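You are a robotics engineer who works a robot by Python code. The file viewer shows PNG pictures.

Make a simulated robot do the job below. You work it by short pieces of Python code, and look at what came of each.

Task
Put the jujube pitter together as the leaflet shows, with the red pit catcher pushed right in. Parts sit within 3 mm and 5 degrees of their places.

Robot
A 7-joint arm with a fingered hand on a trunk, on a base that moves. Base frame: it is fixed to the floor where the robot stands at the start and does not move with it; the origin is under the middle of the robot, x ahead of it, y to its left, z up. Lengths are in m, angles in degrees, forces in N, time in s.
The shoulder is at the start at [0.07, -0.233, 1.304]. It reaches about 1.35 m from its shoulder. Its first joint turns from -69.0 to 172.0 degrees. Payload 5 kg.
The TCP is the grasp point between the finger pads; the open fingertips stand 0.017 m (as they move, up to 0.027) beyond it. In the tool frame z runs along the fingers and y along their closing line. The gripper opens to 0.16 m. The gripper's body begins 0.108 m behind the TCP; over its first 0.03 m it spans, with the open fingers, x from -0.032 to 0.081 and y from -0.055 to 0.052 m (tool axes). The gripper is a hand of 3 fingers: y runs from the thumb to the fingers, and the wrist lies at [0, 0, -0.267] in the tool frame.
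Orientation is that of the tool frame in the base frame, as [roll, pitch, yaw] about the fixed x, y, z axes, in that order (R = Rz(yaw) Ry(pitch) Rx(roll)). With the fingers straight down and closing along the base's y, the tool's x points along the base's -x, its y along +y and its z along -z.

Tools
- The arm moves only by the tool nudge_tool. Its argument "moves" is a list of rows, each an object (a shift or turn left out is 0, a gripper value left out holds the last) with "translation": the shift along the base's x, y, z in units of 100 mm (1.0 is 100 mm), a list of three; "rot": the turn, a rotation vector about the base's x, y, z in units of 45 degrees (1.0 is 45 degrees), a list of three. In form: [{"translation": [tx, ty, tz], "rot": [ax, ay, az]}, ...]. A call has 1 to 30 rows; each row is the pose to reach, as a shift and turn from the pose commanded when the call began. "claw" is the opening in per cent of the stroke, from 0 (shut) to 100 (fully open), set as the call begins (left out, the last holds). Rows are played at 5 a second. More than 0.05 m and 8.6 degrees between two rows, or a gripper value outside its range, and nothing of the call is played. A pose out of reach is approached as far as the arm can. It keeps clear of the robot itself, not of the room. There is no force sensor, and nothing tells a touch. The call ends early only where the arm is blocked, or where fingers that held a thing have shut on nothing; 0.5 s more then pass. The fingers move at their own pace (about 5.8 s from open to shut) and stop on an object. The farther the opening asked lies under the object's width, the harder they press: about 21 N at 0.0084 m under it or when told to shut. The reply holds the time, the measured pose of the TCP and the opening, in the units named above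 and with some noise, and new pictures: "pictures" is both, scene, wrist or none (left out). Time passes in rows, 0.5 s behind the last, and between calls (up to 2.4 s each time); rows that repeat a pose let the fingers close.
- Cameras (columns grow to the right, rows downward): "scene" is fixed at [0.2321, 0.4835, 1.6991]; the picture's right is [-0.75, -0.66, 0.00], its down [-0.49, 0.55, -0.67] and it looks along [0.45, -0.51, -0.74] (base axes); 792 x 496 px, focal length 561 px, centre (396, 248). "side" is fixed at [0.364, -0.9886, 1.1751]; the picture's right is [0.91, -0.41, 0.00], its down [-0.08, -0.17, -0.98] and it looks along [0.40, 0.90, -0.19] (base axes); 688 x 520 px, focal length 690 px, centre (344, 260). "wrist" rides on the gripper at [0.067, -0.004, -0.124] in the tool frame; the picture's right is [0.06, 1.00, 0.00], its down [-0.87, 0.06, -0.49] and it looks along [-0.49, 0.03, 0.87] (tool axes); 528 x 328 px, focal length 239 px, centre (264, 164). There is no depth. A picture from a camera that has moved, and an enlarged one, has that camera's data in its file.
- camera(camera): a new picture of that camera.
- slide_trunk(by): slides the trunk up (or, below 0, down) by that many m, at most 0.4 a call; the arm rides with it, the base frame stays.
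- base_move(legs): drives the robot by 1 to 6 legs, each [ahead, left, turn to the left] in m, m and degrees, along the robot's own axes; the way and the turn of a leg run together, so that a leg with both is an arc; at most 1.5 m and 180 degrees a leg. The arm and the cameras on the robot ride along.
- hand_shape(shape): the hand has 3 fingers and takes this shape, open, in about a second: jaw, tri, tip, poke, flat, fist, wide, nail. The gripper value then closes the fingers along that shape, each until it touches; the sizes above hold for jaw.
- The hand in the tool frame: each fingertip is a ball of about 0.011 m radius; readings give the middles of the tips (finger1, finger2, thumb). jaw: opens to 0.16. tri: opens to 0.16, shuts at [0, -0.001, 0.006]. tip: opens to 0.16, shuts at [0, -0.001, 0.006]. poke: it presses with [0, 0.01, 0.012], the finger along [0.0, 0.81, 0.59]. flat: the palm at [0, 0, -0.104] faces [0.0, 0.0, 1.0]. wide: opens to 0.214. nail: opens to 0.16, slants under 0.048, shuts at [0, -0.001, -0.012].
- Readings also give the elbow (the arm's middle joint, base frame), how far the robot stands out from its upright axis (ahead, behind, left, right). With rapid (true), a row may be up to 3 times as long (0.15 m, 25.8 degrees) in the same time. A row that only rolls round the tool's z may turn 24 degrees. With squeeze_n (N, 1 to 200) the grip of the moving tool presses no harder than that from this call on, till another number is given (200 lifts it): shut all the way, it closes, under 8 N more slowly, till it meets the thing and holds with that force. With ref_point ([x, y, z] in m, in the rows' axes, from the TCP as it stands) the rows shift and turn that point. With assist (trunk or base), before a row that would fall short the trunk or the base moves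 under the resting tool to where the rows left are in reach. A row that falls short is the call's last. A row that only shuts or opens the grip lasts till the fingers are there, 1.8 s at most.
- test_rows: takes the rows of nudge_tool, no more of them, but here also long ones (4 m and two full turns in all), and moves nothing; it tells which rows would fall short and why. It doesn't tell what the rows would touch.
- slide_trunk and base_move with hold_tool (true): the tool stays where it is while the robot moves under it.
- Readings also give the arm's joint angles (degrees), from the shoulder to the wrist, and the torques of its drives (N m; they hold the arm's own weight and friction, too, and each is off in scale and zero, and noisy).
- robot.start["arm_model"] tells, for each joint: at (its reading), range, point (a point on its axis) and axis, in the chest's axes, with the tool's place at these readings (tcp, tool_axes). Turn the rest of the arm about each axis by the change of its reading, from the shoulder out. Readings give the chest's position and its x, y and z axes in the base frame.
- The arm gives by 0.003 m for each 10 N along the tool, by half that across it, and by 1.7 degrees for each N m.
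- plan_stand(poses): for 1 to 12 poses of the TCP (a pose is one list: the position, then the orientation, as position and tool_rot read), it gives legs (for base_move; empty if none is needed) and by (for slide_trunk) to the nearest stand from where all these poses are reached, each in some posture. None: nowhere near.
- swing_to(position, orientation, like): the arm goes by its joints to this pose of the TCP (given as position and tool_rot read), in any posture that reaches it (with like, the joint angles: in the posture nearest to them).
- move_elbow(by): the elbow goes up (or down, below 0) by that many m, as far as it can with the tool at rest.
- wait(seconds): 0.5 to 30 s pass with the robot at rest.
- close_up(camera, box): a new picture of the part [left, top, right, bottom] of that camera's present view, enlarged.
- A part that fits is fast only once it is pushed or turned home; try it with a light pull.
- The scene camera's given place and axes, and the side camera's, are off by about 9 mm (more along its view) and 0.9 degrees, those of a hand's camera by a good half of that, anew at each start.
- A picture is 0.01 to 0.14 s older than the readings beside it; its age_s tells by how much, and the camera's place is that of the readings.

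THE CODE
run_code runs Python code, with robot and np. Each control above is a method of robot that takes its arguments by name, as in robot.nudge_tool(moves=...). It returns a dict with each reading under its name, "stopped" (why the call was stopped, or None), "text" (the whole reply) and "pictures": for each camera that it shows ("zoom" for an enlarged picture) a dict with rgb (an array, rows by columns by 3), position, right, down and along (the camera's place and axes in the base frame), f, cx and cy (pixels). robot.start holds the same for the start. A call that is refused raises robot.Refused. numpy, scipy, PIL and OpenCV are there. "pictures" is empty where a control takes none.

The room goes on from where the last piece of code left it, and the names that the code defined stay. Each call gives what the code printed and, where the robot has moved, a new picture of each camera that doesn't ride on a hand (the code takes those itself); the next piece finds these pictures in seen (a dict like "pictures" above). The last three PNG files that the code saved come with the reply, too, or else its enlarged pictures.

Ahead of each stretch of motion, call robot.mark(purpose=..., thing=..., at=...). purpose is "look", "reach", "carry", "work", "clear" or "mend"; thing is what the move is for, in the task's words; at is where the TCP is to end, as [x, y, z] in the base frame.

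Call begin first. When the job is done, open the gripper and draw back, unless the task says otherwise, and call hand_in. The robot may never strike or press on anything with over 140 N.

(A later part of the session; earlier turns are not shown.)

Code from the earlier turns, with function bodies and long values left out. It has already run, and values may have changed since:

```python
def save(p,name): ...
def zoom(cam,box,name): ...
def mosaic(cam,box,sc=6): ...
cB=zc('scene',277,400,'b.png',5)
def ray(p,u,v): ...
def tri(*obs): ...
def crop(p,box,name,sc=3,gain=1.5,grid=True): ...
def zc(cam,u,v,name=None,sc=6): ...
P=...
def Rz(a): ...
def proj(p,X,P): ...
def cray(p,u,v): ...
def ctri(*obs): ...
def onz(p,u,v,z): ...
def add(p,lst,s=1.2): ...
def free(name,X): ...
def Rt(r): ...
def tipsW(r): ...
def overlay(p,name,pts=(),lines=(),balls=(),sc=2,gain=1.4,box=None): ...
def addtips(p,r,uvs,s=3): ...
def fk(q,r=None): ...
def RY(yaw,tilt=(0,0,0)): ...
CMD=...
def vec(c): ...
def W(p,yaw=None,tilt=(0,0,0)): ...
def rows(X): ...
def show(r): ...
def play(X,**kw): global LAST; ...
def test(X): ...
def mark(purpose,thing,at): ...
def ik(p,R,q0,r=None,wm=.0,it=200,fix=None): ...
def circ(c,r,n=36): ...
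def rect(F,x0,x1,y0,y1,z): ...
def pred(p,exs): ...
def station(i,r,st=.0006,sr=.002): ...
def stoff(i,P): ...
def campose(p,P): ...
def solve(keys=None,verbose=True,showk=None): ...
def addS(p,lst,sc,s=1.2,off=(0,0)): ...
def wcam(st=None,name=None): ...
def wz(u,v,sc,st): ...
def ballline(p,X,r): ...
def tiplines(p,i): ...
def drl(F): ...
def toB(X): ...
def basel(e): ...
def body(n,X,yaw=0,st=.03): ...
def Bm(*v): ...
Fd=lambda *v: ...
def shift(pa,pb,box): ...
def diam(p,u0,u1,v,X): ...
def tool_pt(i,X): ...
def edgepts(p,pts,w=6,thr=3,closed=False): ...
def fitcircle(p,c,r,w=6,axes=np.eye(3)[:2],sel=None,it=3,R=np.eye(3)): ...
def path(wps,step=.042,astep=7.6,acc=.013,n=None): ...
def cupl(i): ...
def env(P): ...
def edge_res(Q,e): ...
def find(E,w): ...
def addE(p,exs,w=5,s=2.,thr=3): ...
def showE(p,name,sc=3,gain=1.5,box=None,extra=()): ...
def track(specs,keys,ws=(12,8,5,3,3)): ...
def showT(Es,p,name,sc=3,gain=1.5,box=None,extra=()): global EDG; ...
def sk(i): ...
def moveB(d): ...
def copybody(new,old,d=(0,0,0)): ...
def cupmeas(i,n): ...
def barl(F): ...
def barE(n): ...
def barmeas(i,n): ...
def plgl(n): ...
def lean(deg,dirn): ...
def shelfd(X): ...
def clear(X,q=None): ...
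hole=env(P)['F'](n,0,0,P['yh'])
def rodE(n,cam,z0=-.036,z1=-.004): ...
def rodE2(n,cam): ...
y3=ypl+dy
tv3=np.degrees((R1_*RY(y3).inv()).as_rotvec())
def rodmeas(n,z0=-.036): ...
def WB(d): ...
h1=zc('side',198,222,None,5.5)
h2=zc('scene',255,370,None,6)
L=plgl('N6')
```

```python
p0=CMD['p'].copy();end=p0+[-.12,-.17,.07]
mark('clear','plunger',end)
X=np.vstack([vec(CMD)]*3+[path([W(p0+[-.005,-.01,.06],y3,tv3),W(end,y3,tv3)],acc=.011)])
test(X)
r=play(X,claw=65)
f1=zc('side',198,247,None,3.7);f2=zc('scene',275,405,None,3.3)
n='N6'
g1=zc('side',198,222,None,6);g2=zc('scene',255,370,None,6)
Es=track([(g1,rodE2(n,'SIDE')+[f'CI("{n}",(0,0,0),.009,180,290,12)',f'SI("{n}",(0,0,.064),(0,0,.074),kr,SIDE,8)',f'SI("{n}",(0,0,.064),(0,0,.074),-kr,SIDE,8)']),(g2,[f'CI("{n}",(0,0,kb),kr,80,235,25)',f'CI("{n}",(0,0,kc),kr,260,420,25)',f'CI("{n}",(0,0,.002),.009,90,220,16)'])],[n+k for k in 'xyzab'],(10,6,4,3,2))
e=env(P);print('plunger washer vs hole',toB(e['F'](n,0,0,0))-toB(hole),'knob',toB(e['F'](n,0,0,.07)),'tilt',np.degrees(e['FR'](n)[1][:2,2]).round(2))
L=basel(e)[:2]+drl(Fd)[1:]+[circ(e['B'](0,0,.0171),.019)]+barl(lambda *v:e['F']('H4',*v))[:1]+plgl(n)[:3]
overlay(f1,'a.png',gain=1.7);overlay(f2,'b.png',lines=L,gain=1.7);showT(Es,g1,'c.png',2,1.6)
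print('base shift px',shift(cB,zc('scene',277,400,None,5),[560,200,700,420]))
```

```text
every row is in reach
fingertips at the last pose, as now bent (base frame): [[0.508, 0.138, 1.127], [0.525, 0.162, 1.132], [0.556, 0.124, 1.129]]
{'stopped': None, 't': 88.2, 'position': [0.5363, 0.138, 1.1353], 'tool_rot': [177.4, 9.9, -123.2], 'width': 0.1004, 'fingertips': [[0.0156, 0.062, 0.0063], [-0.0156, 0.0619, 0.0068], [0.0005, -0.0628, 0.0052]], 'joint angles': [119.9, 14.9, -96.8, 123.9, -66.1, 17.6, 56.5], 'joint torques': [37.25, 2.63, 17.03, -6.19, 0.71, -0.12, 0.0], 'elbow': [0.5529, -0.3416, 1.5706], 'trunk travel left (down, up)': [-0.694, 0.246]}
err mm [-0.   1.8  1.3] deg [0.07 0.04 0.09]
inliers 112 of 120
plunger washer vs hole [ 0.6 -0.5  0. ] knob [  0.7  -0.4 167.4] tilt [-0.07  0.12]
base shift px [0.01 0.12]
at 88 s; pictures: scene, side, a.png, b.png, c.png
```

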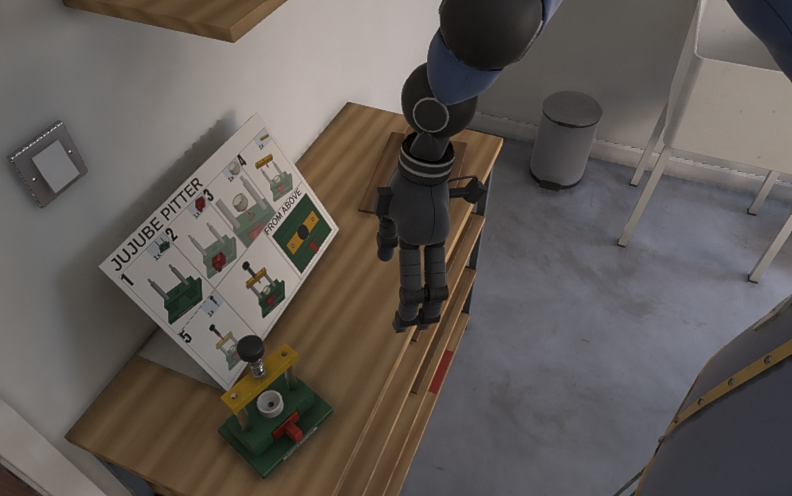

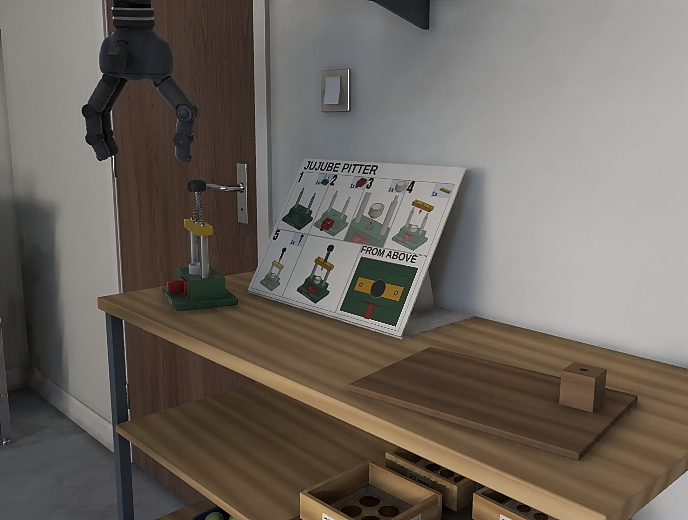

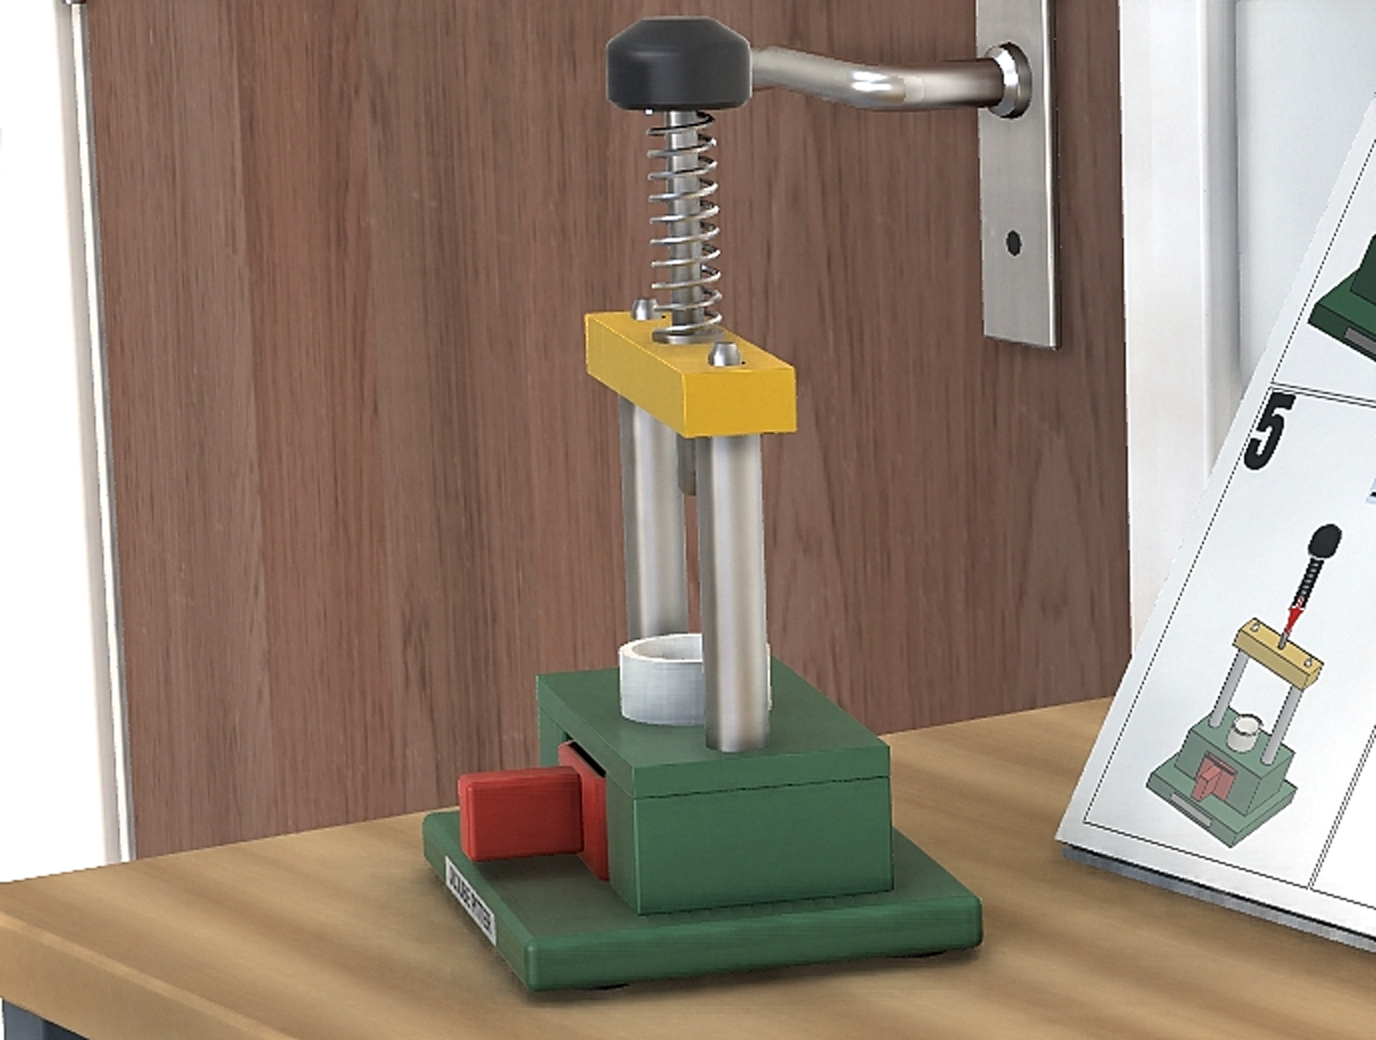

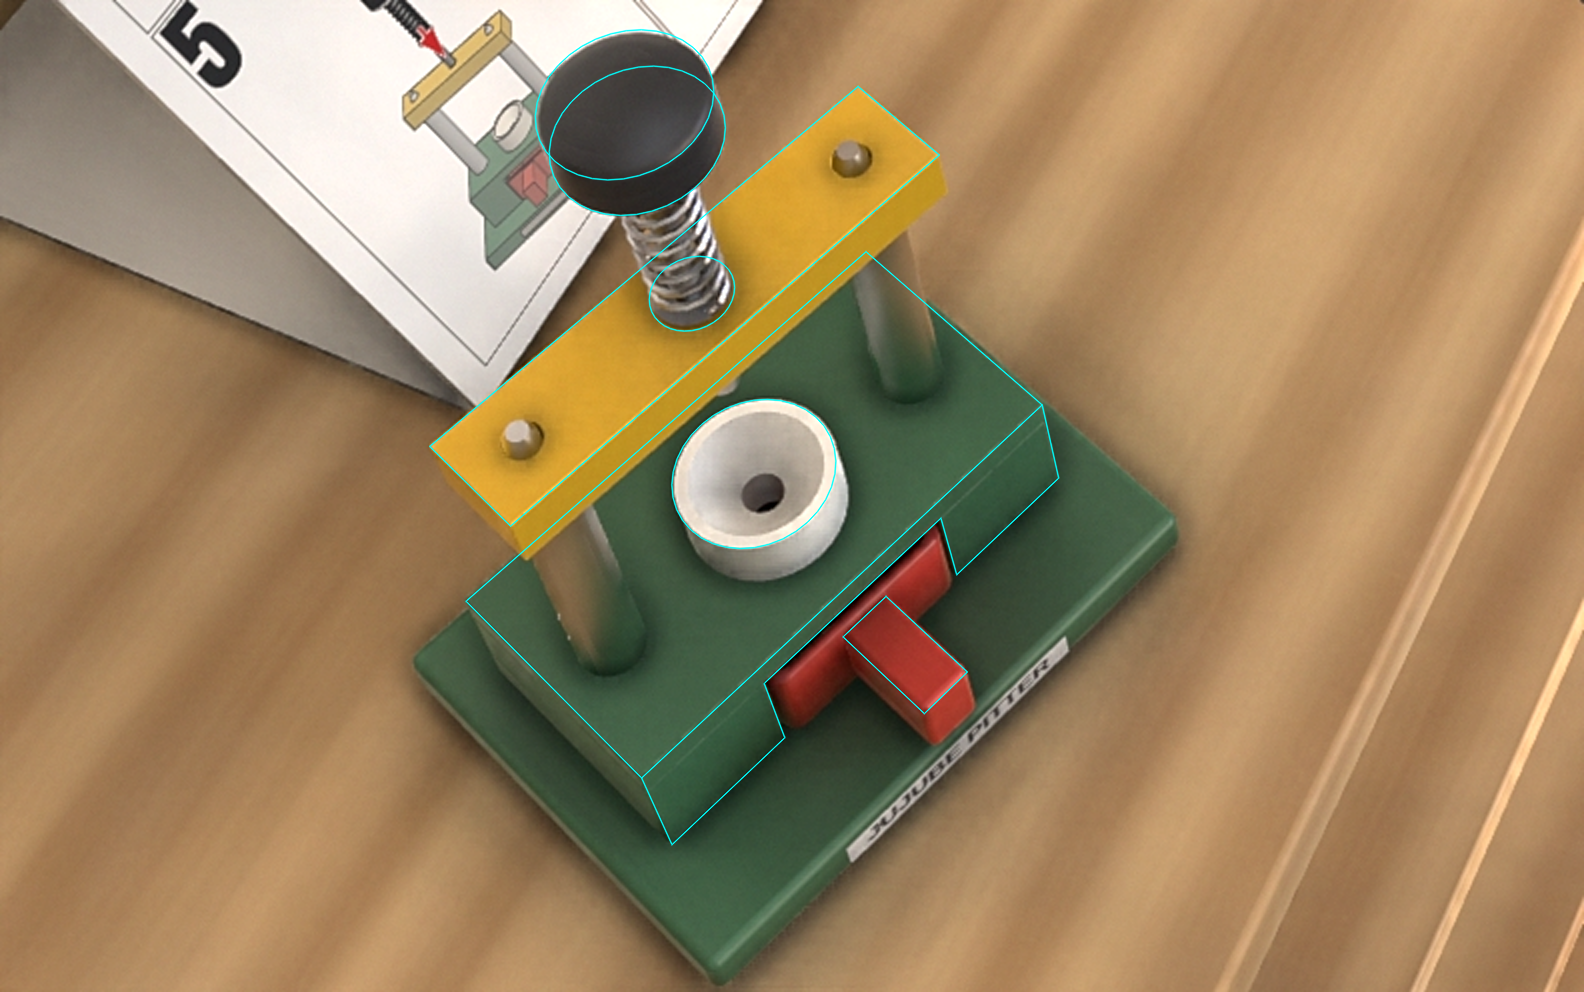

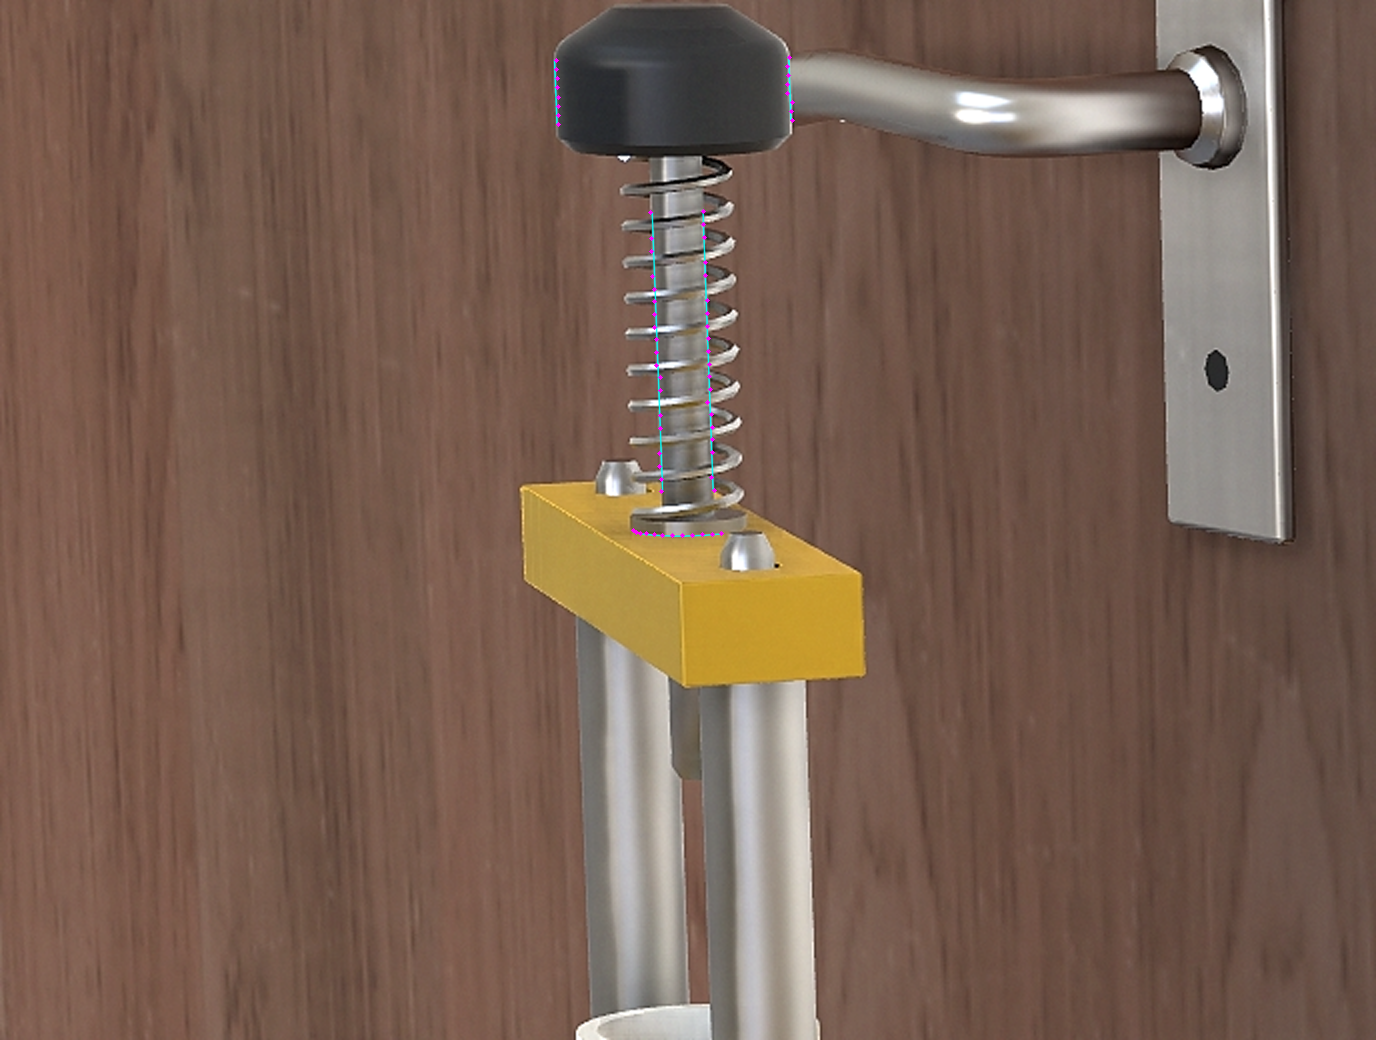

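Request:
hand_in()

```text
Handed in.
```

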